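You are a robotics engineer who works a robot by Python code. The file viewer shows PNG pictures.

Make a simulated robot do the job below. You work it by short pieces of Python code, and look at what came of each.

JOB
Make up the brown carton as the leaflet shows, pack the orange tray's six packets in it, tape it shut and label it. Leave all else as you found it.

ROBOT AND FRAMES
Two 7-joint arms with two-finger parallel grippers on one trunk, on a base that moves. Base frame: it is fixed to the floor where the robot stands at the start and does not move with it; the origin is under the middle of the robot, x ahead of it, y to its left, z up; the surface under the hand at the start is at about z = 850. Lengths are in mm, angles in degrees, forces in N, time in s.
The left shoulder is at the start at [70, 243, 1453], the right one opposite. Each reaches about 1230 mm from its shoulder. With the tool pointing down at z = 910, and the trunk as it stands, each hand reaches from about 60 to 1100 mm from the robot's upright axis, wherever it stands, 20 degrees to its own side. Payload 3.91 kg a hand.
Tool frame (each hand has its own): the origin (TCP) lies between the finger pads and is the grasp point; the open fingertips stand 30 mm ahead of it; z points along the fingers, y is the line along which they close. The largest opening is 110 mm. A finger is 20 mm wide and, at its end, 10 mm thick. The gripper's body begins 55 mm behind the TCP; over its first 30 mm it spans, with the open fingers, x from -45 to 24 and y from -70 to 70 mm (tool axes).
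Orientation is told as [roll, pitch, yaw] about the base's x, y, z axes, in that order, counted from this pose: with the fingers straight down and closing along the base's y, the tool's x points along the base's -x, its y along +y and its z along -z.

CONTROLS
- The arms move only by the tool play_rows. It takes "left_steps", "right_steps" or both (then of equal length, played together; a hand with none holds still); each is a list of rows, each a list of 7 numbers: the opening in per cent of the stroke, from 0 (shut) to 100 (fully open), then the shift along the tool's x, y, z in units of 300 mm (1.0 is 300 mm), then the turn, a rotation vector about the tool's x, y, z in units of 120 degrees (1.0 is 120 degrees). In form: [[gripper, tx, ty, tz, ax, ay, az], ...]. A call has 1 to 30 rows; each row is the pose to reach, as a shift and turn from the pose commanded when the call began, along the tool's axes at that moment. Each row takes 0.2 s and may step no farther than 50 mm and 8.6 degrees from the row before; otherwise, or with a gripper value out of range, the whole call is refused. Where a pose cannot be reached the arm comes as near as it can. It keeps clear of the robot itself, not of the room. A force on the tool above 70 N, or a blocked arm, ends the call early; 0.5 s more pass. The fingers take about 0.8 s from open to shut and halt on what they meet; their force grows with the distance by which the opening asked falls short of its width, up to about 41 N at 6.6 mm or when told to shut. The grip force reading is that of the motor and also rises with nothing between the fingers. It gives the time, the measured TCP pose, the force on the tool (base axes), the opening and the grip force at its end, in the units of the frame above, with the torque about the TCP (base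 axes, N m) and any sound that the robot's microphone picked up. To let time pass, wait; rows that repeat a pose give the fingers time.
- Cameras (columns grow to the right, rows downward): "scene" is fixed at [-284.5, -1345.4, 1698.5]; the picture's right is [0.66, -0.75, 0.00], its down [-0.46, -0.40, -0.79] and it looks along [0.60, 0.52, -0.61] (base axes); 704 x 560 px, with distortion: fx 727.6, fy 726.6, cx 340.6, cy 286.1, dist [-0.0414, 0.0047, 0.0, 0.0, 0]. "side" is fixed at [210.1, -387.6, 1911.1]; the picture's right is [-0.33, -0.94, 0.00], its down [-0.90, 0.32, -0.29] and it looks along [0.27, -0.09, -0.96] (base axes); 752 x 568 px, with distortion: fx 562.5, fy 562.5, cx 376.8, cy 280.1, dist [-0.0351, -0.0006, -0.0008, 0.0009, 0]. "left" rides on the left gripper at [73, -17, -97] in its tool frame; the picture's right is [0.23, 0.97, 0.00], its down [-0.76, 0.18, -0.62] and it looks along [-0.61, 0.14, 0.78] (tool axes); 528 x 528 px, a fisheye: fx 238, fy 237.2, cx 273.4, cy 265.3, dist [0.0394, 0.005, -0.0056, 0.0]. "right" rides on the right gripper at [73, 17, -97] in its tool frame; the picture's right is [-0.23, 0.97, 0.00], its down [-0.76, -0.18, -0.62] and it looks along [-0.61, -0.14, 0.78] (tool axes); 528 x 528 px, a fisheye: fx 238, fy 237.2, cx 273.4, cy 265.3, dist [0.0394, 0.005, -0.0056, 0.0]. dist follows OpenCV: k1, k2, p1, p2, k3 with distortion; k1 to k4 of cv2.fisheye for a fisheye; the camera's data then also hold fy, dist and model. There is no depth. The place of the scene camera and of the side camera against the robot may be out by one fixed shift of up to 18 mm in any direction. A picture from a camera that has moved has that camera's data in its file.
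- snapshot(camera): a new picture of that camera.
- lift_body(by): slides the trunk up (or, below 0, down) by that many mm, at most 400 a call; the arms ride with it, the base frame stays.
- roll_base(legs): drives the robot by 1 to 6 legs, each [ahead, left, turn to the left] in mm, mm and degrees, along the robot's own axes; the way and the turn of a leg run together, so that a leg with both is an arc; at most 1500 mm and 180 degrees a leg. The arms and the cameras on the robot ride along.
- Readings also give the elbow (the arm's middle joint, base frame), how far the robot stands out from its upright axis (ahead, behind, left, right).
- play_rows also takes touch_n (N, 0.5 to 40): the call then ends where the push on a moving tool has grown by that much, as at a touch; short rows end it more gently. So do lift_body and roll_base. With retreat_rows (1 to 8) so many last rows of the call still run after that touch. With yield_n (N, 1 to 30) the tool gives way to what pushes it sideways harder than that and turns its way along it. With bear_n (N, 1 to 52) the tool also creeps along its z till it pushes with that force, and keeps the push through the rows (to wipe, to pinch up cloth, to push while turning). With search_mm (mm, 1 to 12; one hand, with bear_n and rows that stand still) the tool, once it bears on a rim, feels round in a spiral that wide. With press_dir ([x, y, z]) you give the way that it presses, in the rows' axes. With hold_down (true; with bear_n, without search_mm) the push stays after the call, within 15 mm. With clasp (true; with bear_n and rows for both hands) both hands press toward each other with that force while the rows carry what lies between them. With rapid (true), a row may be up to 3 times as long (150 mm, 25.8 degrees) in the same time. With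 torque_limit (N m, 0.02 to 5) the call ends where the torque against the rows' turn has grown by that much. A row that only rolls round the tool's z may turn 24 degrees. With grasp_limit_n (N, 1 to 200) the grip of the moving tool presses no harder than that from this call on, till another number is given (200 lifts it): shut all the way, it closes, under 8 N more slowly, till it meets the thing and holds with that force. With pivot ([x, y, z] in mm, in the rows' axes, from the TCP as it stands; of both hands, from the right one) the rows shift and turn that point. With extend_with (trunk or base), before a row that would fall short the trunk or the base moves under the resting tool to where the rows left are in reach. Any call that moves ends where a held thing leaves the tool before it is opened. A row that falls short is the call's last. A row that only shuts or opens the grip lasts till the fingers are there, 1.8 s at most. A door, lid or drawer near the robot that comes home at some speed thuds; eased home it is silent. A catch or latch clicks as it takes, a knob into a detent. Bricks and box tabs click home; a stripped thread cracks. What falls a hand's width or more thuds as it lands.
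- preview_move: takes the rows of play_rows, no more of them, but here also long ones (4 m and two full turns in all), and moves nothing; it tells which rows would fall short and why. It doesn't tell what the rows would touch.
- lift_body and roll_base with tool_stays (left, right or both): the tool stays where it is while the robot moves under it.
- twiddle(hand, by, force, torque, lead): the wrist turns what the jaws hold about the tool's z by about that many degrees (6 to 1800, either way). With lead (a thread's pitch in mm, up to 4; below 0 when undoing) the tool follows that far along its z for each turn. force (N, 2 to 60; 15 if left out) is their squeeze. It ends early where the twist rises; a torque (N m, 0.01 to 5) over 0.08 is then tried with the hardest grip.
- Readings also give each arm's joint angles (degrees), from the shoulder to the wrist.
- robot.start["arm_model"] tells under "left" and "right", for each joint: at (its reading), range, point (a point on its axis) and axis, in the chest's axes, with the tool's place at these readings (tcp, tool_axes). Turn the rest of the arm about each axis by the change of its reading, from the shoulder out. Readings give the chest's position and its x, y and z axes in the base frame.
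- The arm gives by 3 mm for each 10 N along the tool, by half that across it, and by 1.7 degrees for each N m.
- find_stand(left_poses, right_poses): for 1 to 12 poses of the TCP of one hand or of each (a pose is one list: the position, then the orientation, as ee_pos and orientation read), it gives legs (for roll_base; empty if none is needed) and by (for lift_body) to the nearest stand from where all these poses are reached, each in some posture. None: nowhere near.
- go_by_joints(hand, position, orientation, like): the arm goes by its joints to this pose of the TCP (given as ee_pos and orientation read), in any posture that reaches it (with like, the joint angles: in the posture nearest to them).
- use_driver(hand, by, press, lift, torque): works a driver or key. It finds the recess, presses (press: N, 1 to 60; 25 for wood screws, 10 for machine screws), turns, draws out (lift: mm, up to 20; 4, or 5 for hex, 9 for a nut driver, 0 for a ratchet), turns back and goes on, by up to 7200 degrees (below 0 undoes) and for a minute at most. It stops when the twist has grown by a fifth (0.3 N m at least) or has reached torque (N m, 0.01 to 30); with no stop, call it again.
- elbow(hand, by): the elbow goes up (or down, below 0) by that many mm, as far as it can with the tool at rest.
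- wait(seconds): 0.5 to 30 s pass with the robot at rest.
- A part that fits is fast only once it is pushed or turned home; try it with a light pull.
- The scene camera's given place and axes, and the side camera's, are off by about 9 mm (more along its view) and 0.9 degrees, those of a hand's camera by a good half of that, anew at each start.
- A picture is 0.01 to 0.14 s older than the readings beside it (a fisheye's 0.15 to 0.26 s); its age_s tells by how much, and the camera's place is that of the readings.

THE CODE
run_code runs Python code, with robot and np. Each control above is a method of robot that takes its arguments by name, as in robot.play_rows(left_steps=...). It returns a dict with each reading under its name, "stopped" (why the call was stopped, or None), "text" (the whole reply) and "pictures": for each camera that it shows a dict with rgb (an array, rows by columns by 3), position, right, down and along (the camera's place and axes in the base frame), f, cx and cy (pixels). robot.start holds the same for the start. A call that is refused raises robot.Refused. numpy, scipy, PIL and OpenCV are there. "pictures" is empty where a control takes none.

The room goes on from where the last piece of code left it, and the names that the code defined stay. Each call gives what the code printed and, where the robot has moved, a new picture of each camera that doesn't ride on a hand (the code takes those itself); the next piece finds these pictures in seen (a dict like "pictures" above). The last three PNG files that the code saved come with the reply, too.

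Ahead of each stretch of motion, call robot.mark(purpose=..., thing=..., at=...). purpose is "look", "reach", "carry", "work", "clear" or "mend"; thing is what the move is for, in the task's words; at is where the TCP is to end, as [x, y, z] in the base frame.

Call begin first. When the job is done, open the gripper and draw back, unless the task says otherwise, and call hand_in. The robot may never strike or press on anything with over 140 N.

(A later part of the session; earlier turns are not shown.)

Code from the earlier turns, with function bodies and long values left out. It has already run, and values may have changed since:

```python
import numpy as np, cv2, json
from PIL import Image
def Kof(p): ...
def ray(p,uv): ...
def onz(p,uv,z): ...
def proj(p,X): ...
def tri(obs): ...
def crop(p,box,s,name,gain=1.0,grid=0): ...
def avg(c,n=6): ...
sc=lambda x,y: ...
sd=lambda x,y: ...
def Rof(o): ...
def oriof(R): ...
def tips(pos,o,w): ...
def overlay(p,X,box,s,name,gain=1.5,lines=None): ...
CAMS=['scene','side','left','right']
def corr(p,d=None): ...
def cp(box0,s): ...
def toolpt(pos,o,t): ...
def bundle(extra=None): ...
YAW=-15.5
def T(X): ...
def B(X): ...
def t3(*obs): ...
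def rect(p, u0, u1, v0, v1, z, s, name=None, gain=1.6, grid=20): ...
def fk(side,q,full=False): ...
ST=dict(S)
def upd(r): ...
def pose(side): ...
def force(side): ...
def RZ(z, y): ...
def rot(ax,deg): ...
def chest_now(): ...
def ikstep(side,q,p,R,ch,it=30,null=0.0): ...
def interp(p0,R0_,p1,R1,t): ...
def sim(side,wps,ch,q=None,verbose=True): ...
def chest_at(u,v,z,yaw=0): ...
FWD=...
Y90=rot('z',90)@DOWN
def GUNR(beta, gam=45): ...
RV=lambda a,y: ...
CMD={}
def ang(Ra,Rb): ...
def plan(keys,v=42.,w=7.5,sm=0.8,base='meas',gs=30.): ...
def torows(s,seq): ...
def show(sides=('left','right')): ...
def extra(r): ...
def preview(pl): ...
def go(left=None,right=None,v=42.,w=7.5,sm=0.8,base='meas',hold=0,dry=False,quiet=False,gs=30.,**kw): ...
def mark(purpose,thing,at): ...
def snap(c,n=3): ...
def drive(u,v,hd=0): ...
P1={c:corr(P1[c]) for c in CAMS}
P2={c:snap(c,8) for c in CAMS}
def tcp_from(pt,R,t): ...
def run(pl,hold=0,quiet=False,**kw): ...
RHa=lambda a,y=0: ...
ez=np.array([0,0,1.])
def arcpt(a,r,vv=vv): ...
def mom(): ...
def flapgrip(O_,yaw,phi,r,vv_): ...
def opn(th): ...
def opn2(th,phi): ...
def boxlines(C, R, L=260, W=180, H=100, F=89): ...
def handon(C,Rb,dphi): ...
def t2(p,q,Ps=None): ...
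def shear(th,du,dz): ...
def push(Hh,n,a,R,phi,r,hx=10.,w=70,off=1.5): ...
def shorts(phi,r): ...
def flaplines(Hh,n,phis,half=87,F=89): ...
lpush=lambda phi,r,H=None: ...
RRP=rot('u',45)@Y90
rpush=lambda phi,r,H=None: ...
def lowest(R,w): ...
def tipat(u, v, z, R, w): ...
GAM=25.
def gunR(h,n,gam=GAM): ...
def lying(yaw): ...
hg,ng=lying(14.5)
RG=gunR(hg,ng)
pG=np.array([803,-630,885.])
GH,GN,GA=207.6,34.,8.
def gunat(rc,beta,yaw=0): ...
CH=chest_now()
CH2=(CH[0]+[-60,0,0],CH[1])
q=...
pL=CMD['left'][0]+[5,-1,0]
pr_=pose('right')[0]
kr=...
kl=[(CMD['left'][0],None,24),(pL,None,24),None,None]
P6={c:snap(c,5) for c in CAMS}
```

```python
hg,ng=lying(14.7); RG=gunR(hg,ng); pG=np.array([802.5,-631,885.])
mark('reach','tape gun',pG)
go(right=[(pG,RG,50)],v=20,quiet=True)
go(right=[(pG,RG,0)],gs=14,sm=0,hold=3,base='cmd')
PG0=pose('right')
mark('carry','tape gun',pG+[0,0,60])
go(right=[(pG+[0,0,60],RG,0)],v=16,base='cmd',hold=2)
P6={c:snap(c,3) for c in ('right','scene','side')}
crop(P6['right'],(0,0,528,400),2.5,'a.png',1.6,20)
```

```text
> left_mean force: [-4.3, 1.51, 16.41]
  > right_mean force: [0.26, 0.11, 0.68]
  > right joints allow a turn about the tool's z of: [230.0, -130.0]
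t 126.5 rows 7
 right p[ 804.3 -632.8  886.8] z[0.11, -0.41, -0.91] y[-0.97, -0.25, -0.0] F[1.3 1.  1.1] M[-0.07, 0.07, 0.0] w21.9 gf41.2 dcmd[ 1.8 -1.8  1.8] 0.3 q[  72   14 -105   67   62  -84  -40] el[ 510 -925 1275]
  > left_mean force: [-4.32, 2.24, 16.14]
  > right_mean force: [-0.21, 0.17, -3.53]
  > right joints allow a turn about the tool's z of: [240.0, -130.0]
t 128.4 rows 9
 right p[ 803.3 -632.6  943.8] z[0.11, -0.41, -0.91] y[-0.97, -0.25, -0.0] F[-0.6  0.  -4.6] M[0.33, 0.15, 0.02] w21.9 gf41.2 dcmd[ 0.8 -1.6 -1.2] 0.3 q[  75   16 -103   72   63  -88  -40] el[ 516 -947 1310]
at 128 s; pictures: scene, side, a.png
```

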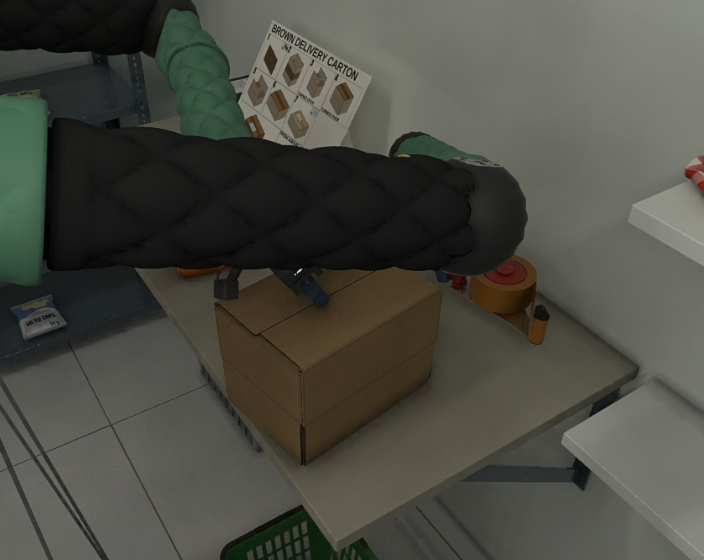

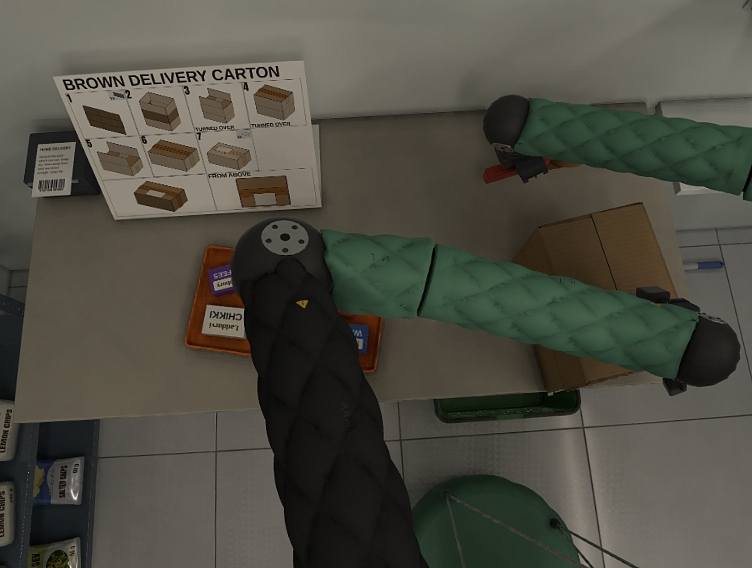

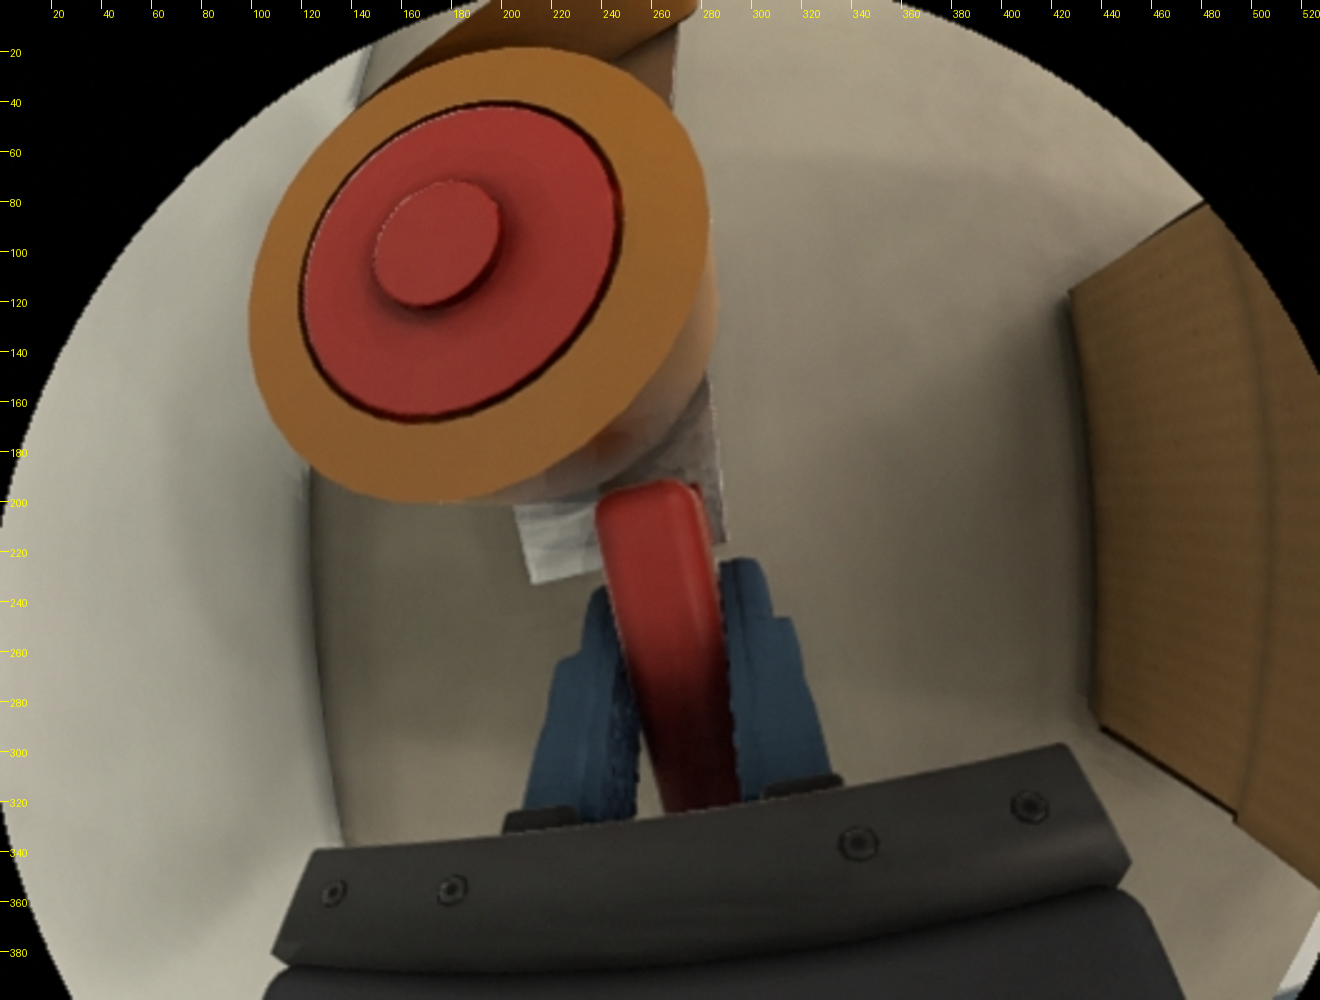

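```python
p0,R0g=PG0
RC=R0g.T@(np.array([825.9,-839.8,878.])-p0)   # roller centre in the tool
print(RC, gunR(hg,ng).T@(np.array([825.9,-839.8,878.])-p0))
def gunat(rc,beta,yaw=0):
    e=rot('z',yaw); b=np.radians(beta); h=e@np.array([-np.cos(b),0,np.sin(b)]); n=e@np.array([np.sin(b),0,np.cos(b)]); R=gunR(h,n)
    return (np.array(rc,float)-R@RC,R,0)
def roller():
    p,R=pose('right'); return p+R@RC
Rup=gunat((0,0,0),100,5)[1]
kr=[]
for t,rc in [(0.15,(825,-825,990)),(0.45,(815,-780,1045)),(0.8,(790,-715,1085)),(1,(765,-684,1090))]:
    R=interp(pG,RG,pG,Rup,t)[1]; kr.append((np.array(rc)-R@RC,R,0)); print(kr[-1][0])
pL,RLh=CMD['left']; tipL=pL+RLh[:,2]*30
def lh(du,dv,yaw,dz=0):
    R=rot('z',yaw)@RLh; return (tipL+[du,dv,dz]-R[:,2]*30,R,24)
kl=[lh(0,0,0),lh(14,1.5,-1.5),lh(34,3.5,-3),lh(46,4.5,-4)]
mark('carry','tape gun',kr[-1][0])
go(kl,kr,dry=True,base='cmd')
go(kl,kr,v=38,w=6.5,base='cmd',hold=2)
P6={c:snap(c,3) for c in CAMS}
crop(P6['left'],(0,0,528,400),2,'b.png',1.5,20); rect(P6['side'],380,760,-840,-560,1043,2.8,'a.png')
```

```text
[182.7  31.4  95.1] [182.7  31.6  94.9]
[ 813.4 -624.9 1046.8]
[ 830.2 -625.7 1184.2]
[ 839.7 -655.  1278.2]
[ 832.2 -687.2 1287.2]
preview 16 rows: every row is in reach
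  > left_mean force: [-6.27, 1.4, 16.0]
  > right_mean force: [-0.18, -0.08, -4.21]
  > left joints allow a turn about the tool's z of: [310.0, -140.0]
  > right joints allow a turn about the tool's z of: [250.0, -120.0]
t 133.6 rows 20
 left  p[ 530.8 -698.5 1074.4] z[0.5, -0.04, -0.86] y[0.07, 1.0, -0.0] F[-5.8 -0.4 15.3] M[0.08, 0.06, 0.08] w23.9 gf1.1 dcmd[-2.3 -2.   7.1] 0.3 q[  76   20 -101  121   40  -88  100] el[ 492 -199 1313]
 right p[ 830.4 -688.4 1289.2] z[-0.15, 0.9, -0.42] y[-0.98, -0.09, 0.16] F[-0.2 -0.6 -4. ] M[-0.04, 0.01, 0.02] w21.9 gf40.8 dcmd[-1.8 -1.3  2. ] 0.5 q[ 65  35 -56  80 123 -72 -55] el[  435 -1122  1272]
at 134 s; pictures: scene, side, b.png, a.png
```

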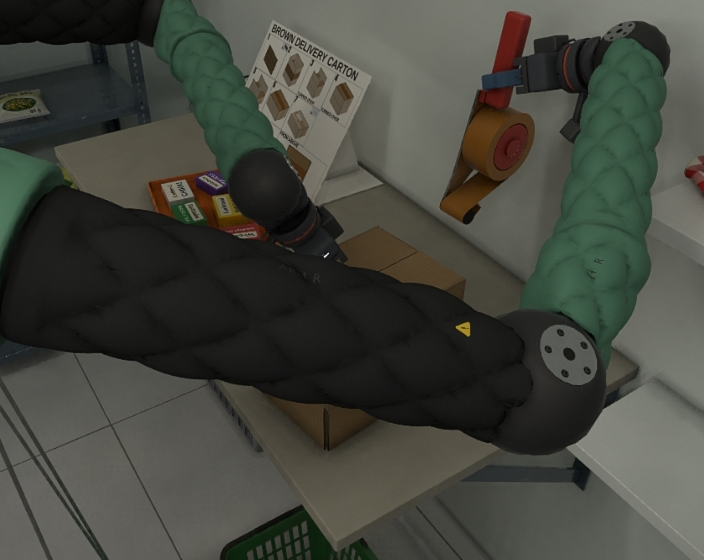

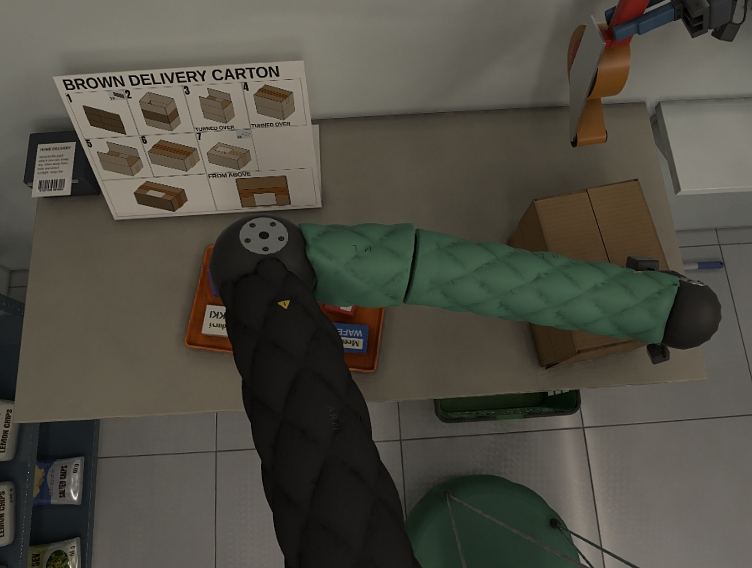

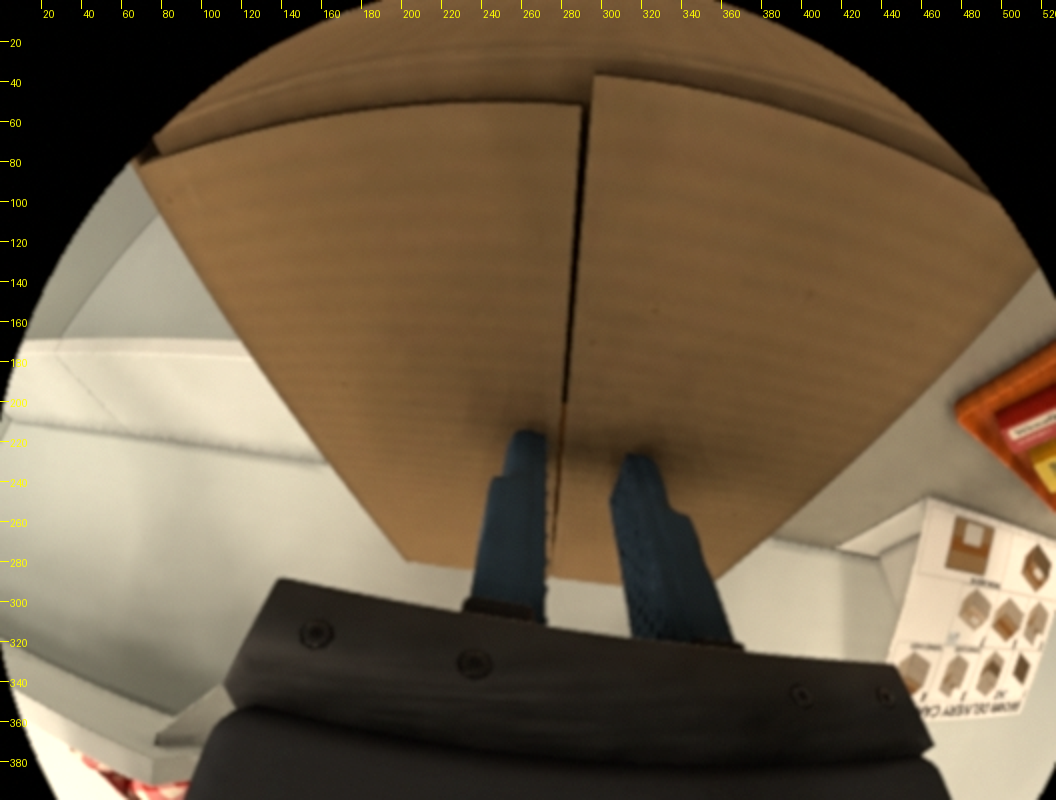

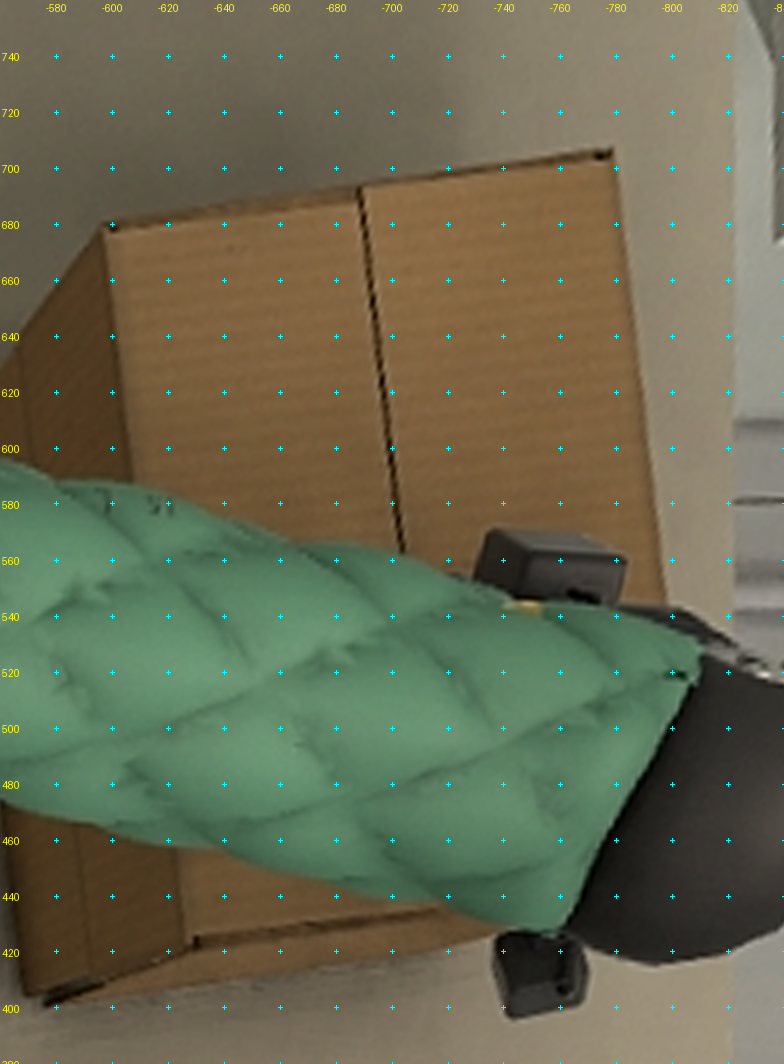

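```python
im1=rect(P1['right'],-900,500,-1500,300,0,0.45,None,1.3,100); im2=rect(corr(P2['right']),-900,500,-1500,300,0,0.45,None,1.3,100)
W=Image.new('RGB',(im1.width,im1.height*2)); W.paste(im1,(0,0)); W.paste(im2,(0,im1.height)); W.save('a.png')
def gunlines():
    p,R=pose('right'); rc=p+R@RC; n=-R[:,1]; a=R@(RG.T@ez); h=np.cross(a,n); X=[];E=[]
    for s in(-25,25):
        for c,r in((rc,12.5),(rc+105*h+58*n,54)):
            k=len(X); X+=[c+s*a+r*(np.cos(t)*h+np.sin(t)*n) for t in np.linspace(0,2*np.pi,12,endpoint=False)]; E+=[(k+i,k+(i+1)%12) for i in range(12)]
    return B(np.array(X)),E
X,E=gunlines(); overlay(P6['scene'],X,(420,80,560,240),6,'b.png',1.6,E); overlay(P6['side'],X,(540,20,670,160),6,'c.png',1.6,E)
```

```text
at 134 s; pictures: a.png, b.png, c.png
```

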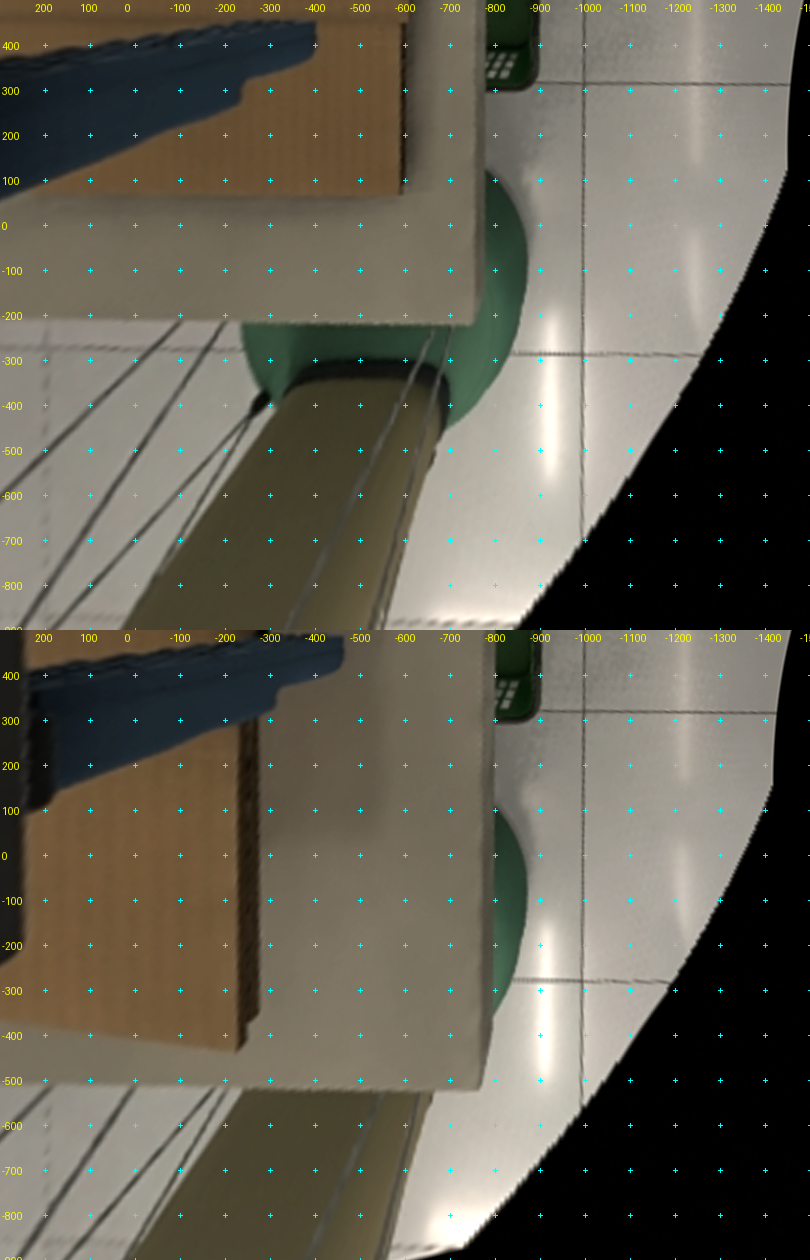

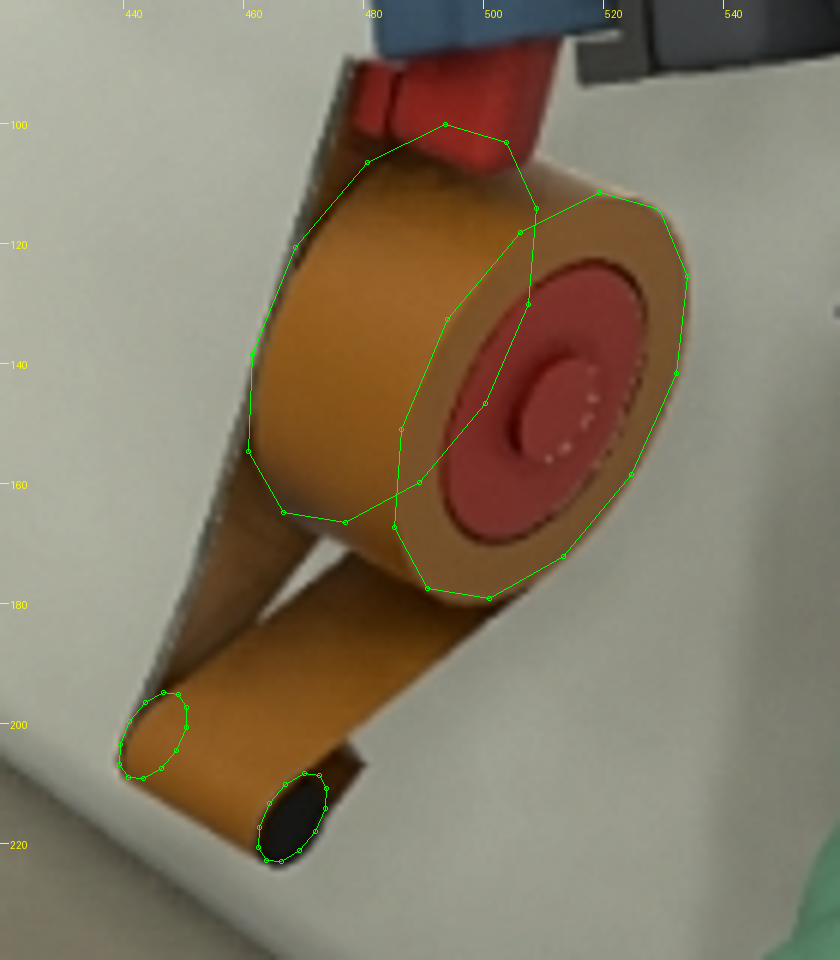

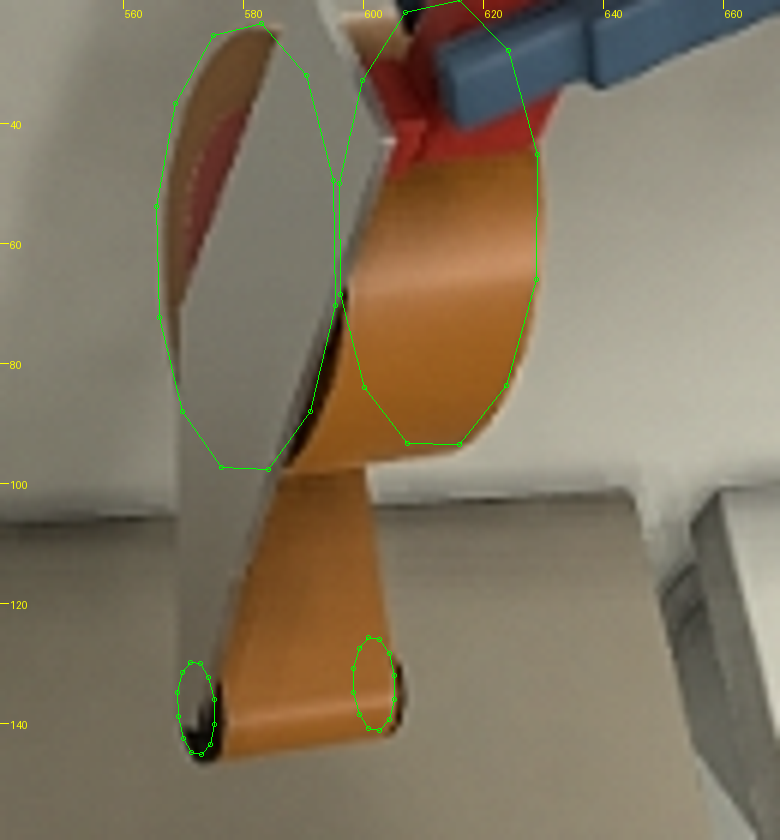

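```python
import inspect
show()
ps=snap('side'); pc=snap('scene'); pl_=snap('left'); pr=snap('right')
crop(ps,(300,60,752,400),2.5,'a.png',1.5,20)
crop(pc,(0,0,704,560),1.7,'b.png',1.3,20)
im=np.hstack([pl_['rgb'],pr['rgb']]); crop(im,(0,0,1056,528),1.4,'c.png',1.3)
```

```text
 left  p[ 530.8 -698.5 1074.4] z[0.5, -0.04, -0.86] y[0.07, 1.0, -0.0] F[-5.8 -0.4 15.3] M[0.08, 0.06, 0.08] w23.9 gf1.1 dcmd[-2.3 -2.   7.1] 0.3 q[  76   20 -101  121   40  -88  100] el[ 492 -199 1313]
 right p[ 830.4 -688.4 1289.2] z[-0.15, 0.9, -0.42] y[-0.98, -0.09, 0.16] F[-0.2 -0.6 -4. ] M[-0.04, 0.01, 0.02] w21.9 gf40.8 dcmd[-1.8 -1.3  2. ] 0.5 q[ 65  35 -56  80 123 -72 -55] el[  435 -1122  1272]
at 134 s; pictures: a.png, b.png, c.png
```

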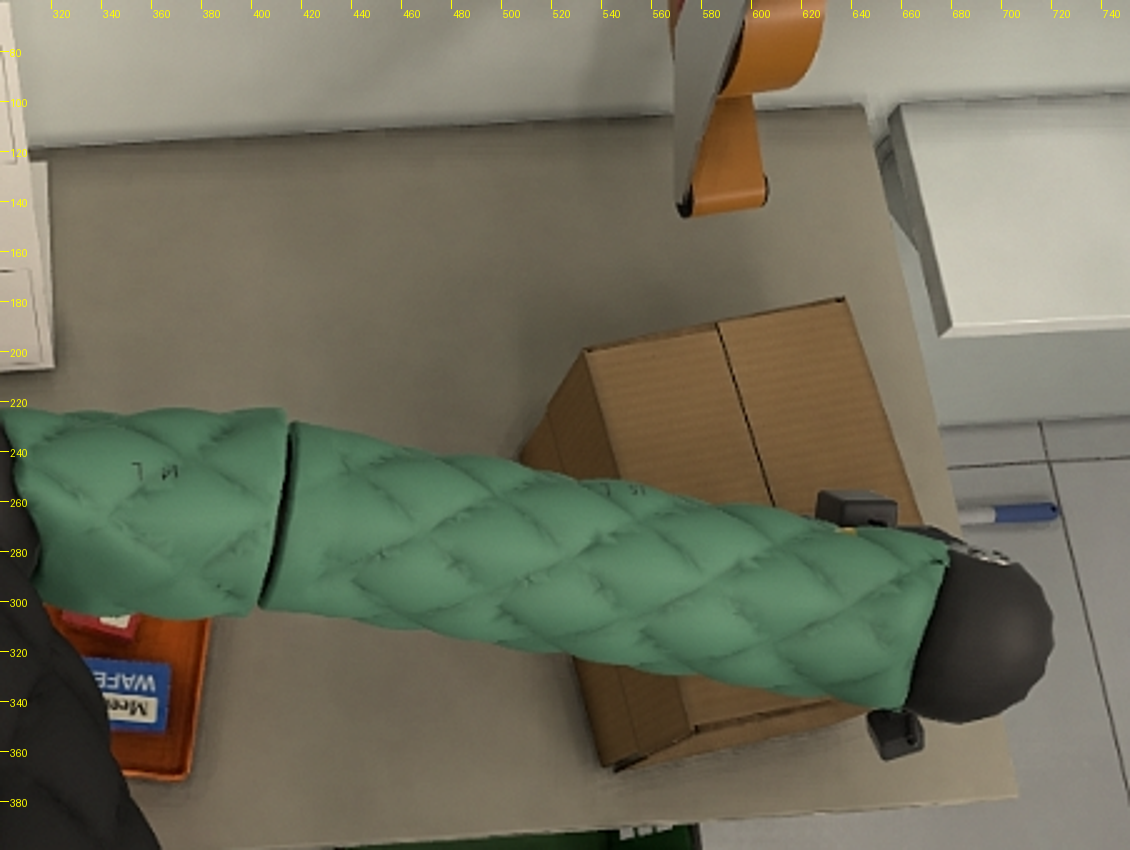

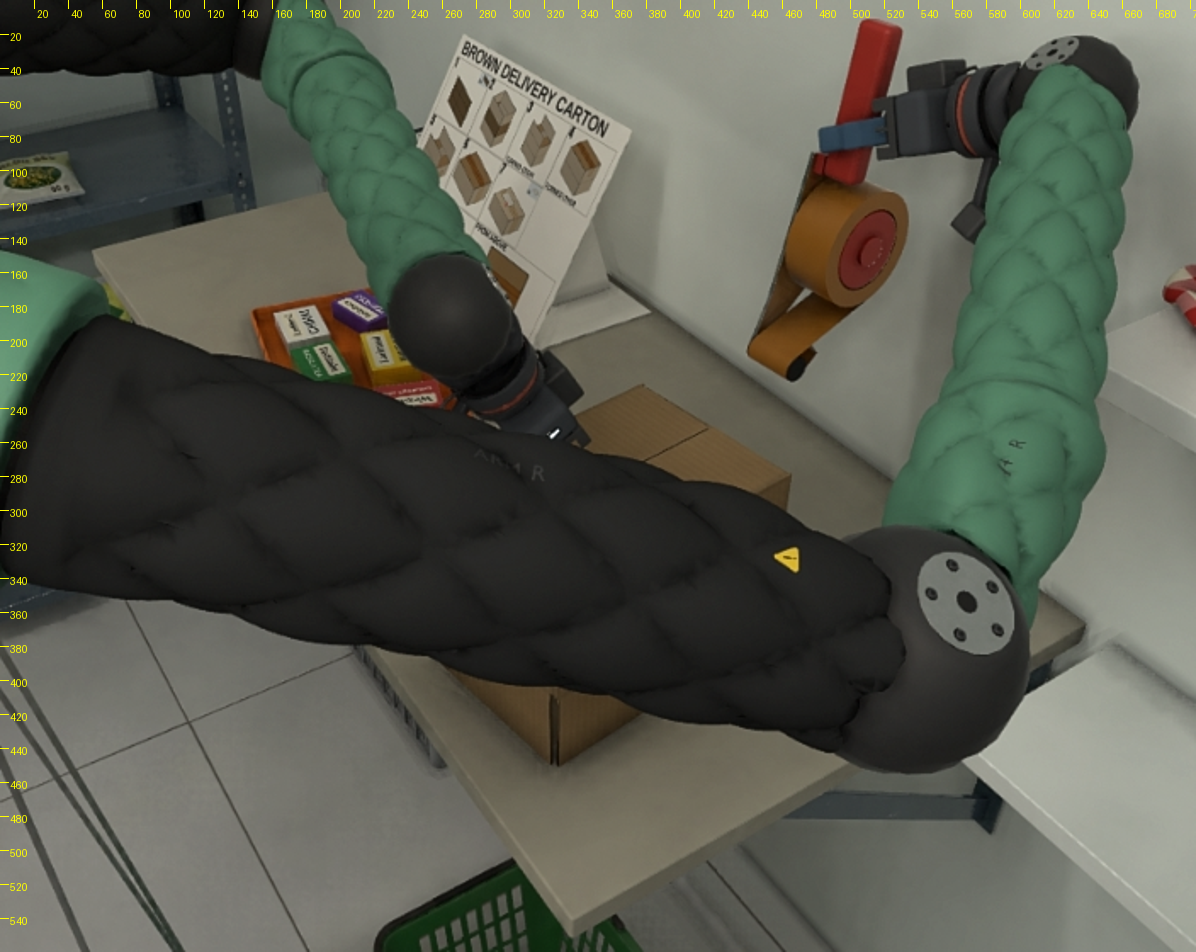

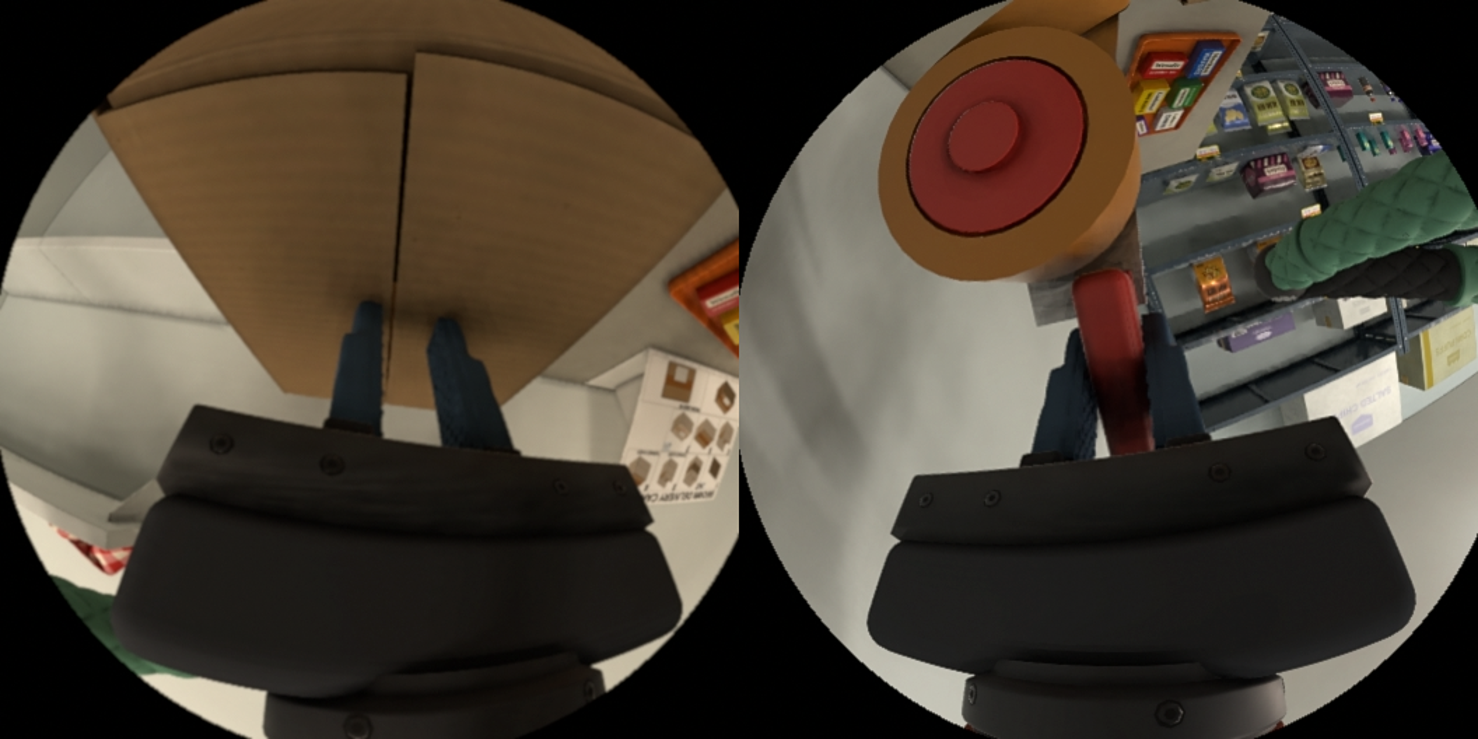

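```python
pc=snap('scene',8); ps=snap('side',8)
crop(pc,(420,80,560,240),7,'a.png',1.4,20)
crop(ps,(530,0,660,160),7,'b.png',1.6,20)
print(roller(), RC, ST['robot x, y, heading'], [k for k in ST.keys()])
```

```text
[ 765.  -685.5 1091.4] [182.7  31.4  95.1] [-234.0, -558.3, -14.1] ['stopped', 'text', 't', 'left_ee_pos', 'left_orientation', 'left_ft_force', 'left_moment', 'left_grip_width', 'left_gripper_force', 'left_joint angles', 'left_elbow', 'right_ee_pos', 'right_orientation', 'right_ft_force', 'right_moment', 'right_grip_width', 'right_gripper_force', 'right_joint angles', 'right_elbow', 'trunk travel left (down, up)', 'robot x, y, heading', 'stands out', 'chest position', 'chest axes', 'pictures', 'arm_model', "right joints allow a turn about the tool's z of", "left joints allow a turn about the tool's z of", 'stopped in row 6 (left hand)', 'stopped in row 8 (right hand)', 'left_mean force', 'right_mean force', 'stopped in row 4 (left hand)', 'stopped in row 6 (right hand)']
at 134 s; pictures: a.png, b.png
```

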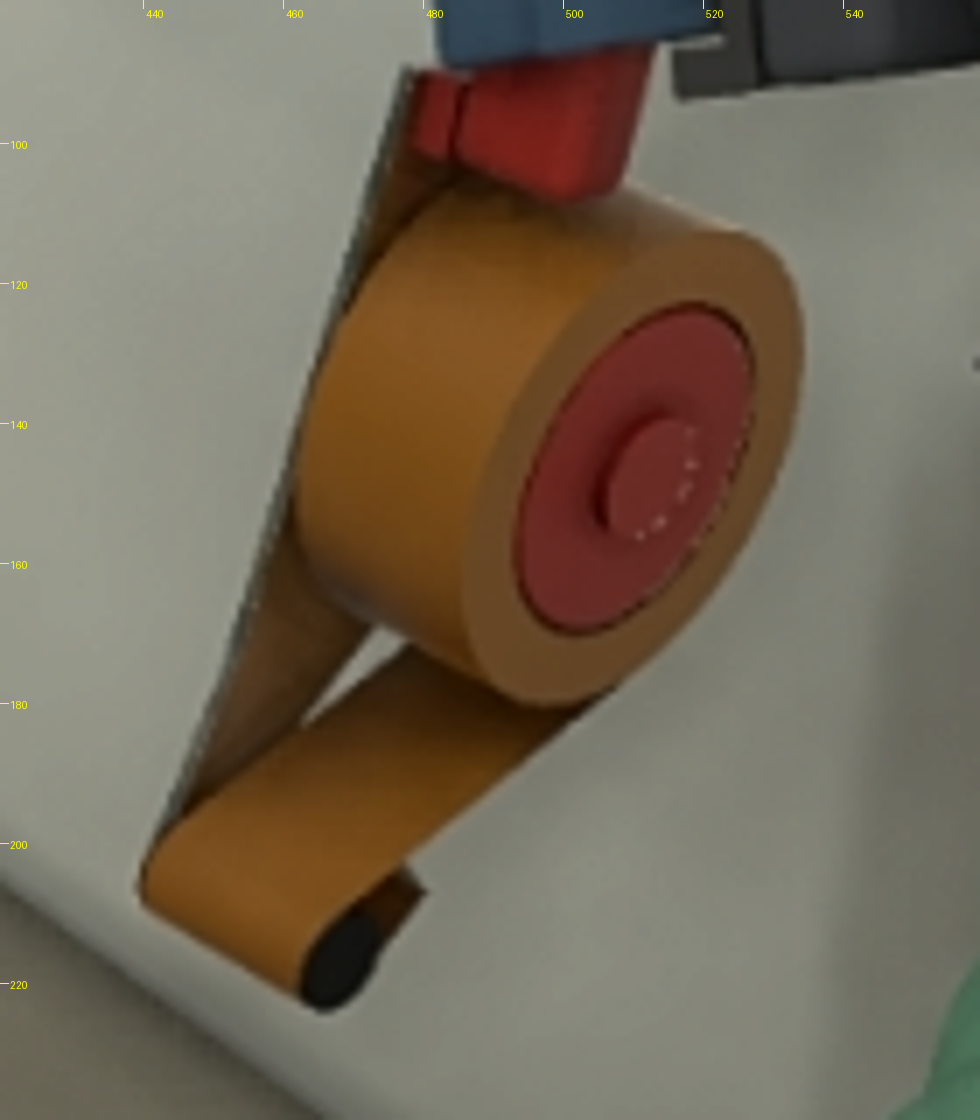

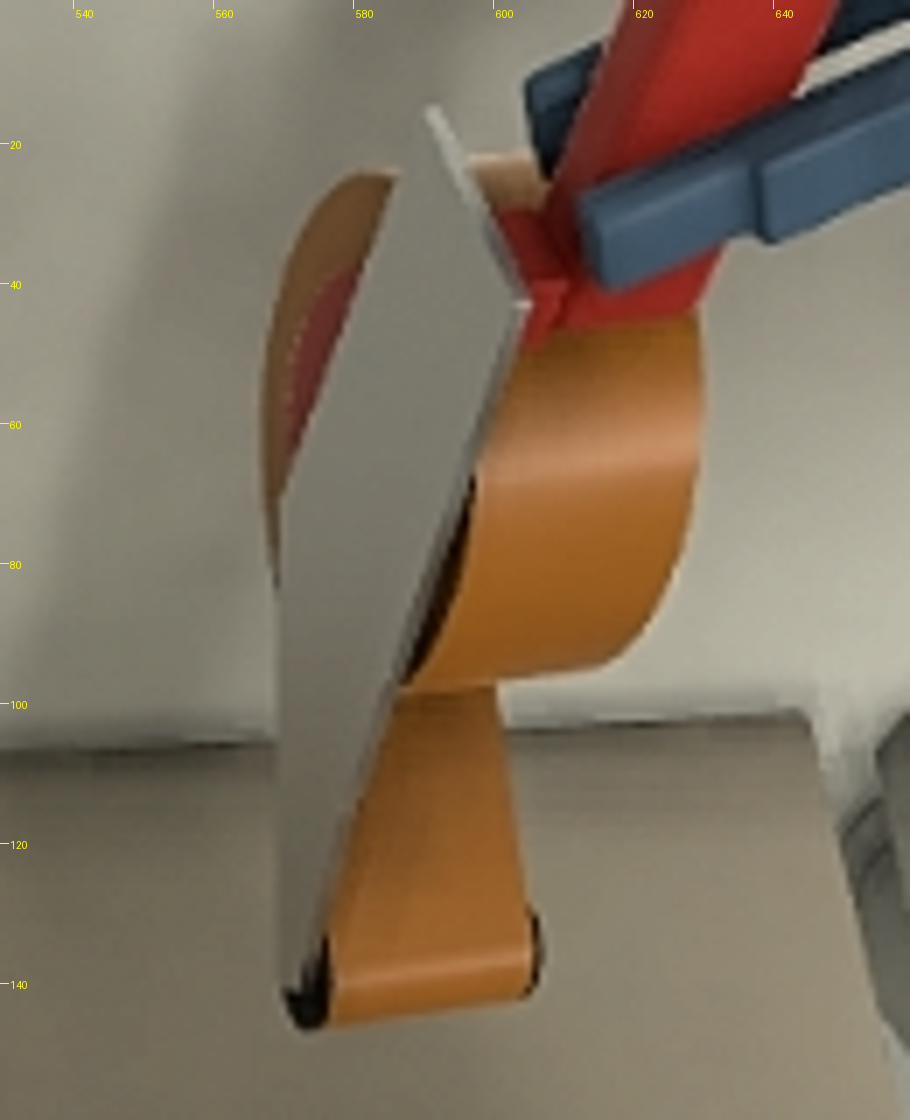

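```python
rect(ps,620,740,-800,-580,1043,5,'a.png',1.8,20)
psi=6.5; E_=rot('z',psi)@np.array([1.,0,0]); Nv=rot('z',psi)@np.array([0,1.,0])
FAR=np.array([694.,-688.5,1043.]); NEAR=FAR-261*E_
print(NEAR)
def G(P,du,dz,beta,dv=0): return gunat(P+du*E_+dz*ez+dv*Nv,beta,psi)
ch=chest_now(); print(ch)
for back in (0,90,130):
    c2=(ch[0]-np.array([back,0,0]),ch[1]); print('back',back)
    p,R=pose('right')
    W=[('now',p,R)]+[(n,)+G(*a)[:2] for n,a in [('wall',(FAR,12.5,-48,105)),('edge',(FAR,9,9,100)),('top1',(FAR,-90,12.5,78)),('top2',(NEAR,30,12.5,55)),('edge2',(NEAR,-9,9,35)),('down',(NEAR,-12.5,-55,28)),('cut',(NEAR,-14,-58,65)),('up',(NEAR,-50,60,70))]]
    sim('right',W,c2)
    p,R=pose('left'); RL2=rot('z',-75)@FWD(25)
    P=FAR-125*E_+60*Nv
    sim('left',[('now',p,R),('side',)+tipat(P[0],P[1],1043,RL2,50)[:2]],c2)
print(robot.start['arm_model']['right'])
```

```text
[ 434.7 -718.  1043. ]
(array([ -58. , -606.2, 1450.5]), array([[ 1., -0.,  0.],
       [ 0.,  1., -0.],
       [-0.,  0.,  1.]]))
back 0
now        q[ 64  34 -55  77 123 -74 -56] err 0,0 worst 0,0 elbow [  438 -1111  1268] wrist [ 859 -859 1369]
wall       q[ 56  34 -53  80 122 -74 -56] err 0,0 worst 0,0 elbow [  406 -1114  1209] wrist [ 831 -855 1263]
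edge       q[ 56  37 -50  87 120 -73 -54] err 0,0 worst 0,0 elbow [  399 -1134  1221] wrist [ 803 -858 1328]
top1       q[ 42  51 -43 118 110 -57 -59] err 0,0 worst 0,0 elbow [  275 -1240  1203] wrist [ 596 -882 1342]
top2       q[ 16  71 -34 144  99 -31 -73] err 22,2 worst 22,2 elbow [  100 -1344  1273] wrist [ 361 -918 1301]
edge2      q[ -16   82  -25  144  108   -8 -117] err 108,9 worst 108,9 elbow [   24 -1375  1354] wrist [ 275 -971 1196]
down       q[ -33   63  -15  144  104  -20 -135] err 30,3 worst 72,6 elbow [  -95 -1321  1219] wrist [ 215 -937 1132]
cut        q[  5  65 -28 143  97 -39 -70] err 0,0 worst 35,3 elbow [   70 -1323  1210] wrist [ 349 -910 1257]
up         q[ 14  68 -19 144 105 -45 -53] err 62,6 worst 62,6 elbow [  101 -1337  1253] wrist [ 378 -936 1368]
now        q[  75   20 -101  119   40  -87   99] err 0,0 worst 0,0 elbow [ 493 -199 1310] wrist [ 435 -691 1239]
side       q[  83   33 -106  116   71  -51   11] err 0,0 worst 0,0 elbow [ 454  -78 1380] wrist [ 539 -553 1247]
back 90
now        q[ 69  25 -53  57 121 -81 -63] err 0,0 worst 0,0 elbow [  396 -1033  1291] wrist [ 859 -859 1369]
wall       q[ 61  26 -52  61 120 -82 -63] err 0,0 worst 0,0 elbow [  367 -1041  1229] wrist [ 831 -855 1263]
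edge       q[ 61  29 -49  69 118 -80 -60] err 0,0 worst 0,0 elbow [  358 -1068  1237] wrist [ 803 -858 1328]
top1       q[ 46  44 -42 105 111 -63 -63] err 0,0 worst 0,0 elbow [  234 -1191  1188] wrist [ 596 -882 1342]
top2       q[ 21  61 -32 136 101 -42 -75] err 0,0 worst 0,0 elbow [   55 -1303  1203] wrist [ 348 -910 1308]
edge2      q[  -3   68  -25  144   98  -24 -102] err 8,1 worst 8,1 elbow [  -51 -1337  1234] wrist [ 235 -926 1239]
down       q[ -15   61  -22  140  105  -23 -128] err 0,0 worst 0,0 elbow [ -112 -1311  1182] wrist [ 206 -926 1150]
cut        q[ 18  60 -34 133 102 -44 -73] err 0,0 worst 0,0 elbow [   41 -1298  1188] wrist [ 349 -910 1257]
up         q[ 27  63 -29 139 107 -49 -56] err 0,0 worst 0,0 elbow [   76 -1311  1232] wrist [ 338 -911 1382]
now        q[ 76  20 -99 109  43 -81  92] err 0,0 worst 0,0 elbow [ 406 -198 1321] wrist [ 435 -691 1239]
side       q[  81   31 -101  105   78  -52   -1] err 0,0 worst 0,0 elbow [ 372  -96 1364] wrist [ 539 -553 1247]
back 130
now        q[ 72  20 -53  46 121 -85 -68] err 0,0 worst 0,0 elbow [ 378 -989 1316] wrist [ 859 -859 1369]
wall       q[ 64  21 -52  50 119 -85 -67] err 0,0 worst 0,0 elbow [  352 -1001  1249] wrist [ 831 -855 1263]
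edge       q[ 64  25 -49  60 118 -83 -63] err 0,0 worst 0,0 elbow [  341 -1035  1253] wrist [ 803 -858 1328]
top1       q[ 48  41 -42  99 111 -66 -65] err 0,0 worst 0,0 elbow [  217 -1170  1189] wrist [ 596 -882 1342]
top2       q[ 24  57 -32 131 102 -45 -76] err 0,0 worst 0,0 elbow [   38 -1284  1184] wrist [ 348 -910 1308]
edge2      q[   2   64  -24  141   99  -29 -101] err 0,0 worst 0,0 elbow [  -73 -1319  1199] wrist [ 231 -924 1242]
down       q[ -10   58  -22  136  104  -28 -125] err 0,0 worst 0,0 elbow [ -133 -1294  1153] wrist [ 206 -926 1150]
cut        q[ 20  57 -33 129 103 -48 -73] err 0,0 worst 0,0 elbow [   23 -1279  1168] wrist [ 349 -910 1257]
up         q[ 30  59 -29 134 107 -53 -57] err 0,0 worst 0,0 elbow [   60 -1292  1212] wrist [ 338 -911 1382]
now        q[ 77  19 -98 105  44 -78  88] err 0,0 worst 0,0 elbow [ 368 -202 1323] wrist [ 435 -691 1239]
side       q[ 79  30 -98  99  81 -53  -6] err 0,0 worst 0,0 elbow [ 336 -108 1355] wrist [ 539 -553 1247]
{'at': [6.93, 65.33, -13.96, 97.25, 64.6, -86.95, 12.3], 'range': [[-66.0, 170.0], [-23.0, 147.0], [-147.0, 147.0], [2.0, 144.0], [-164.0, 164.0], [-115.0, 115.0], [-172.0, 172.0]], 'point': [[57.6, -150.2, 1.8], [57.6, -236.8, 2.2], [66.4, -384.5, -64.4], [123.5, -725.4, -223.2], [286.1, -724.2, -245.1], [617.3, -651.4, -258.7], [618.2, -651.8, -313.7]], 'axis': [[0.0, -1.0, 0.0039], [-0.9916, -0.0005, -0.1291], [0.0539, -0.9103, -0.4103], [0.1254, -0.4015, 0.9072], [0.9759, 0.2145, -0.04], [0.215, -0.9765, 0.011], [0.0154, -0.0078, -0.9999]], 'slides': [False, False, False, False, False, False, False], 'tcp': [620.3, -652.8, -448.6], 'tool_axes': [[-0.9999, -0.0022, -0.0153], [-0.0021, 1.0, -0.0079], [0.0154, -0.0078, -0.9999]]}
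at 134 s; pictures: a.png
```

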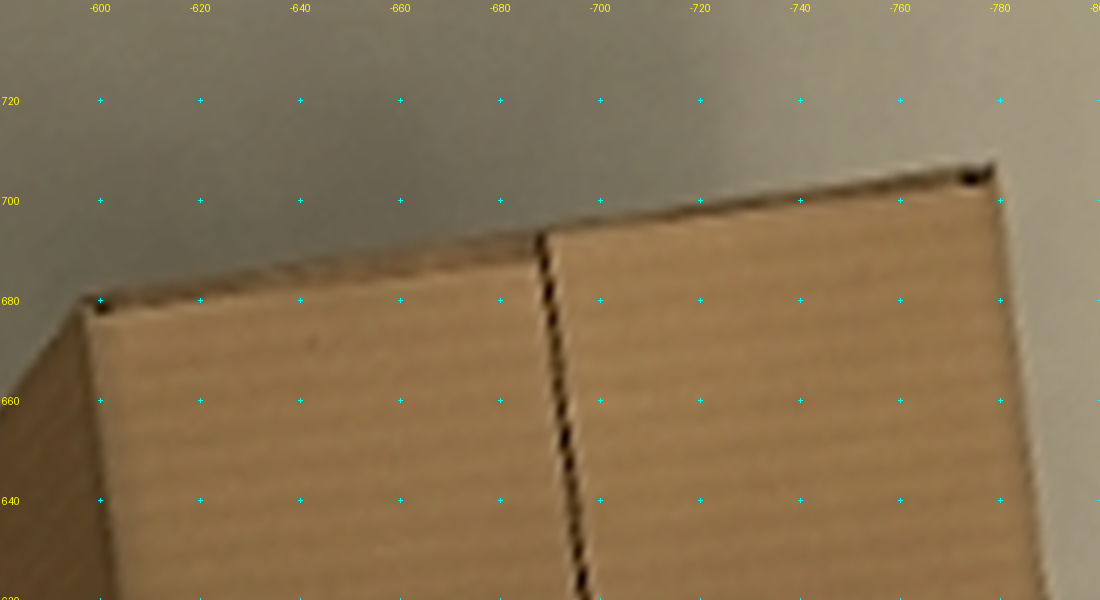

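```python
mark('work','tape on the carton bottom',G(FAR,12.5,-48,105)[0])
cl=CMD['left']
r=upd(robot.roll_base(legs=[[-130,0,0]],tool_stays='both')); extra(r); print(r['stopped'])
print(T(list(r['robot x, y, heading'][:2])+[0]),r['robot x, y, heading'][2]-YAW); show(); print(roller())
ps=snap('side'); rect(ps,400,760,-860,-540,1043,3,'a.png',1.8,20)
```

```text
None
[-204.4 -604.6    0. ] 1.3000000000000007
 left  p[ 533.  -699.  1073.2] z[0.51, -0.04, -0.86] y[0.07, 1.0, -0.0] F[ 1.5  0.5 15.6] M[0.1, -0.12, -0.04] w23.9 gf0.7 dcmd[-0.1 -2.5  5.9] 0.5 q[  78   20 -100  107   43  -78   90] el[ 363 -199 1340]
 right p[ 828.3 -686.7 1287.9] z[-0.15, 0.9, -0.42] y[-0.98, -0.08, 0.17] F[ 0.2 -0.7 -4.4] M[-0.07, -0.01, -0.02] w21.9 gf40.5 dcmd[-3.8  0.5  0.7] 0.3 q[ 72  22 -56  51 123 -82 -66] el[  370 -1014  1320]
[ 762.3 -683.3 1090.4]
at 137 s; pictures: scene, side, a.png
```

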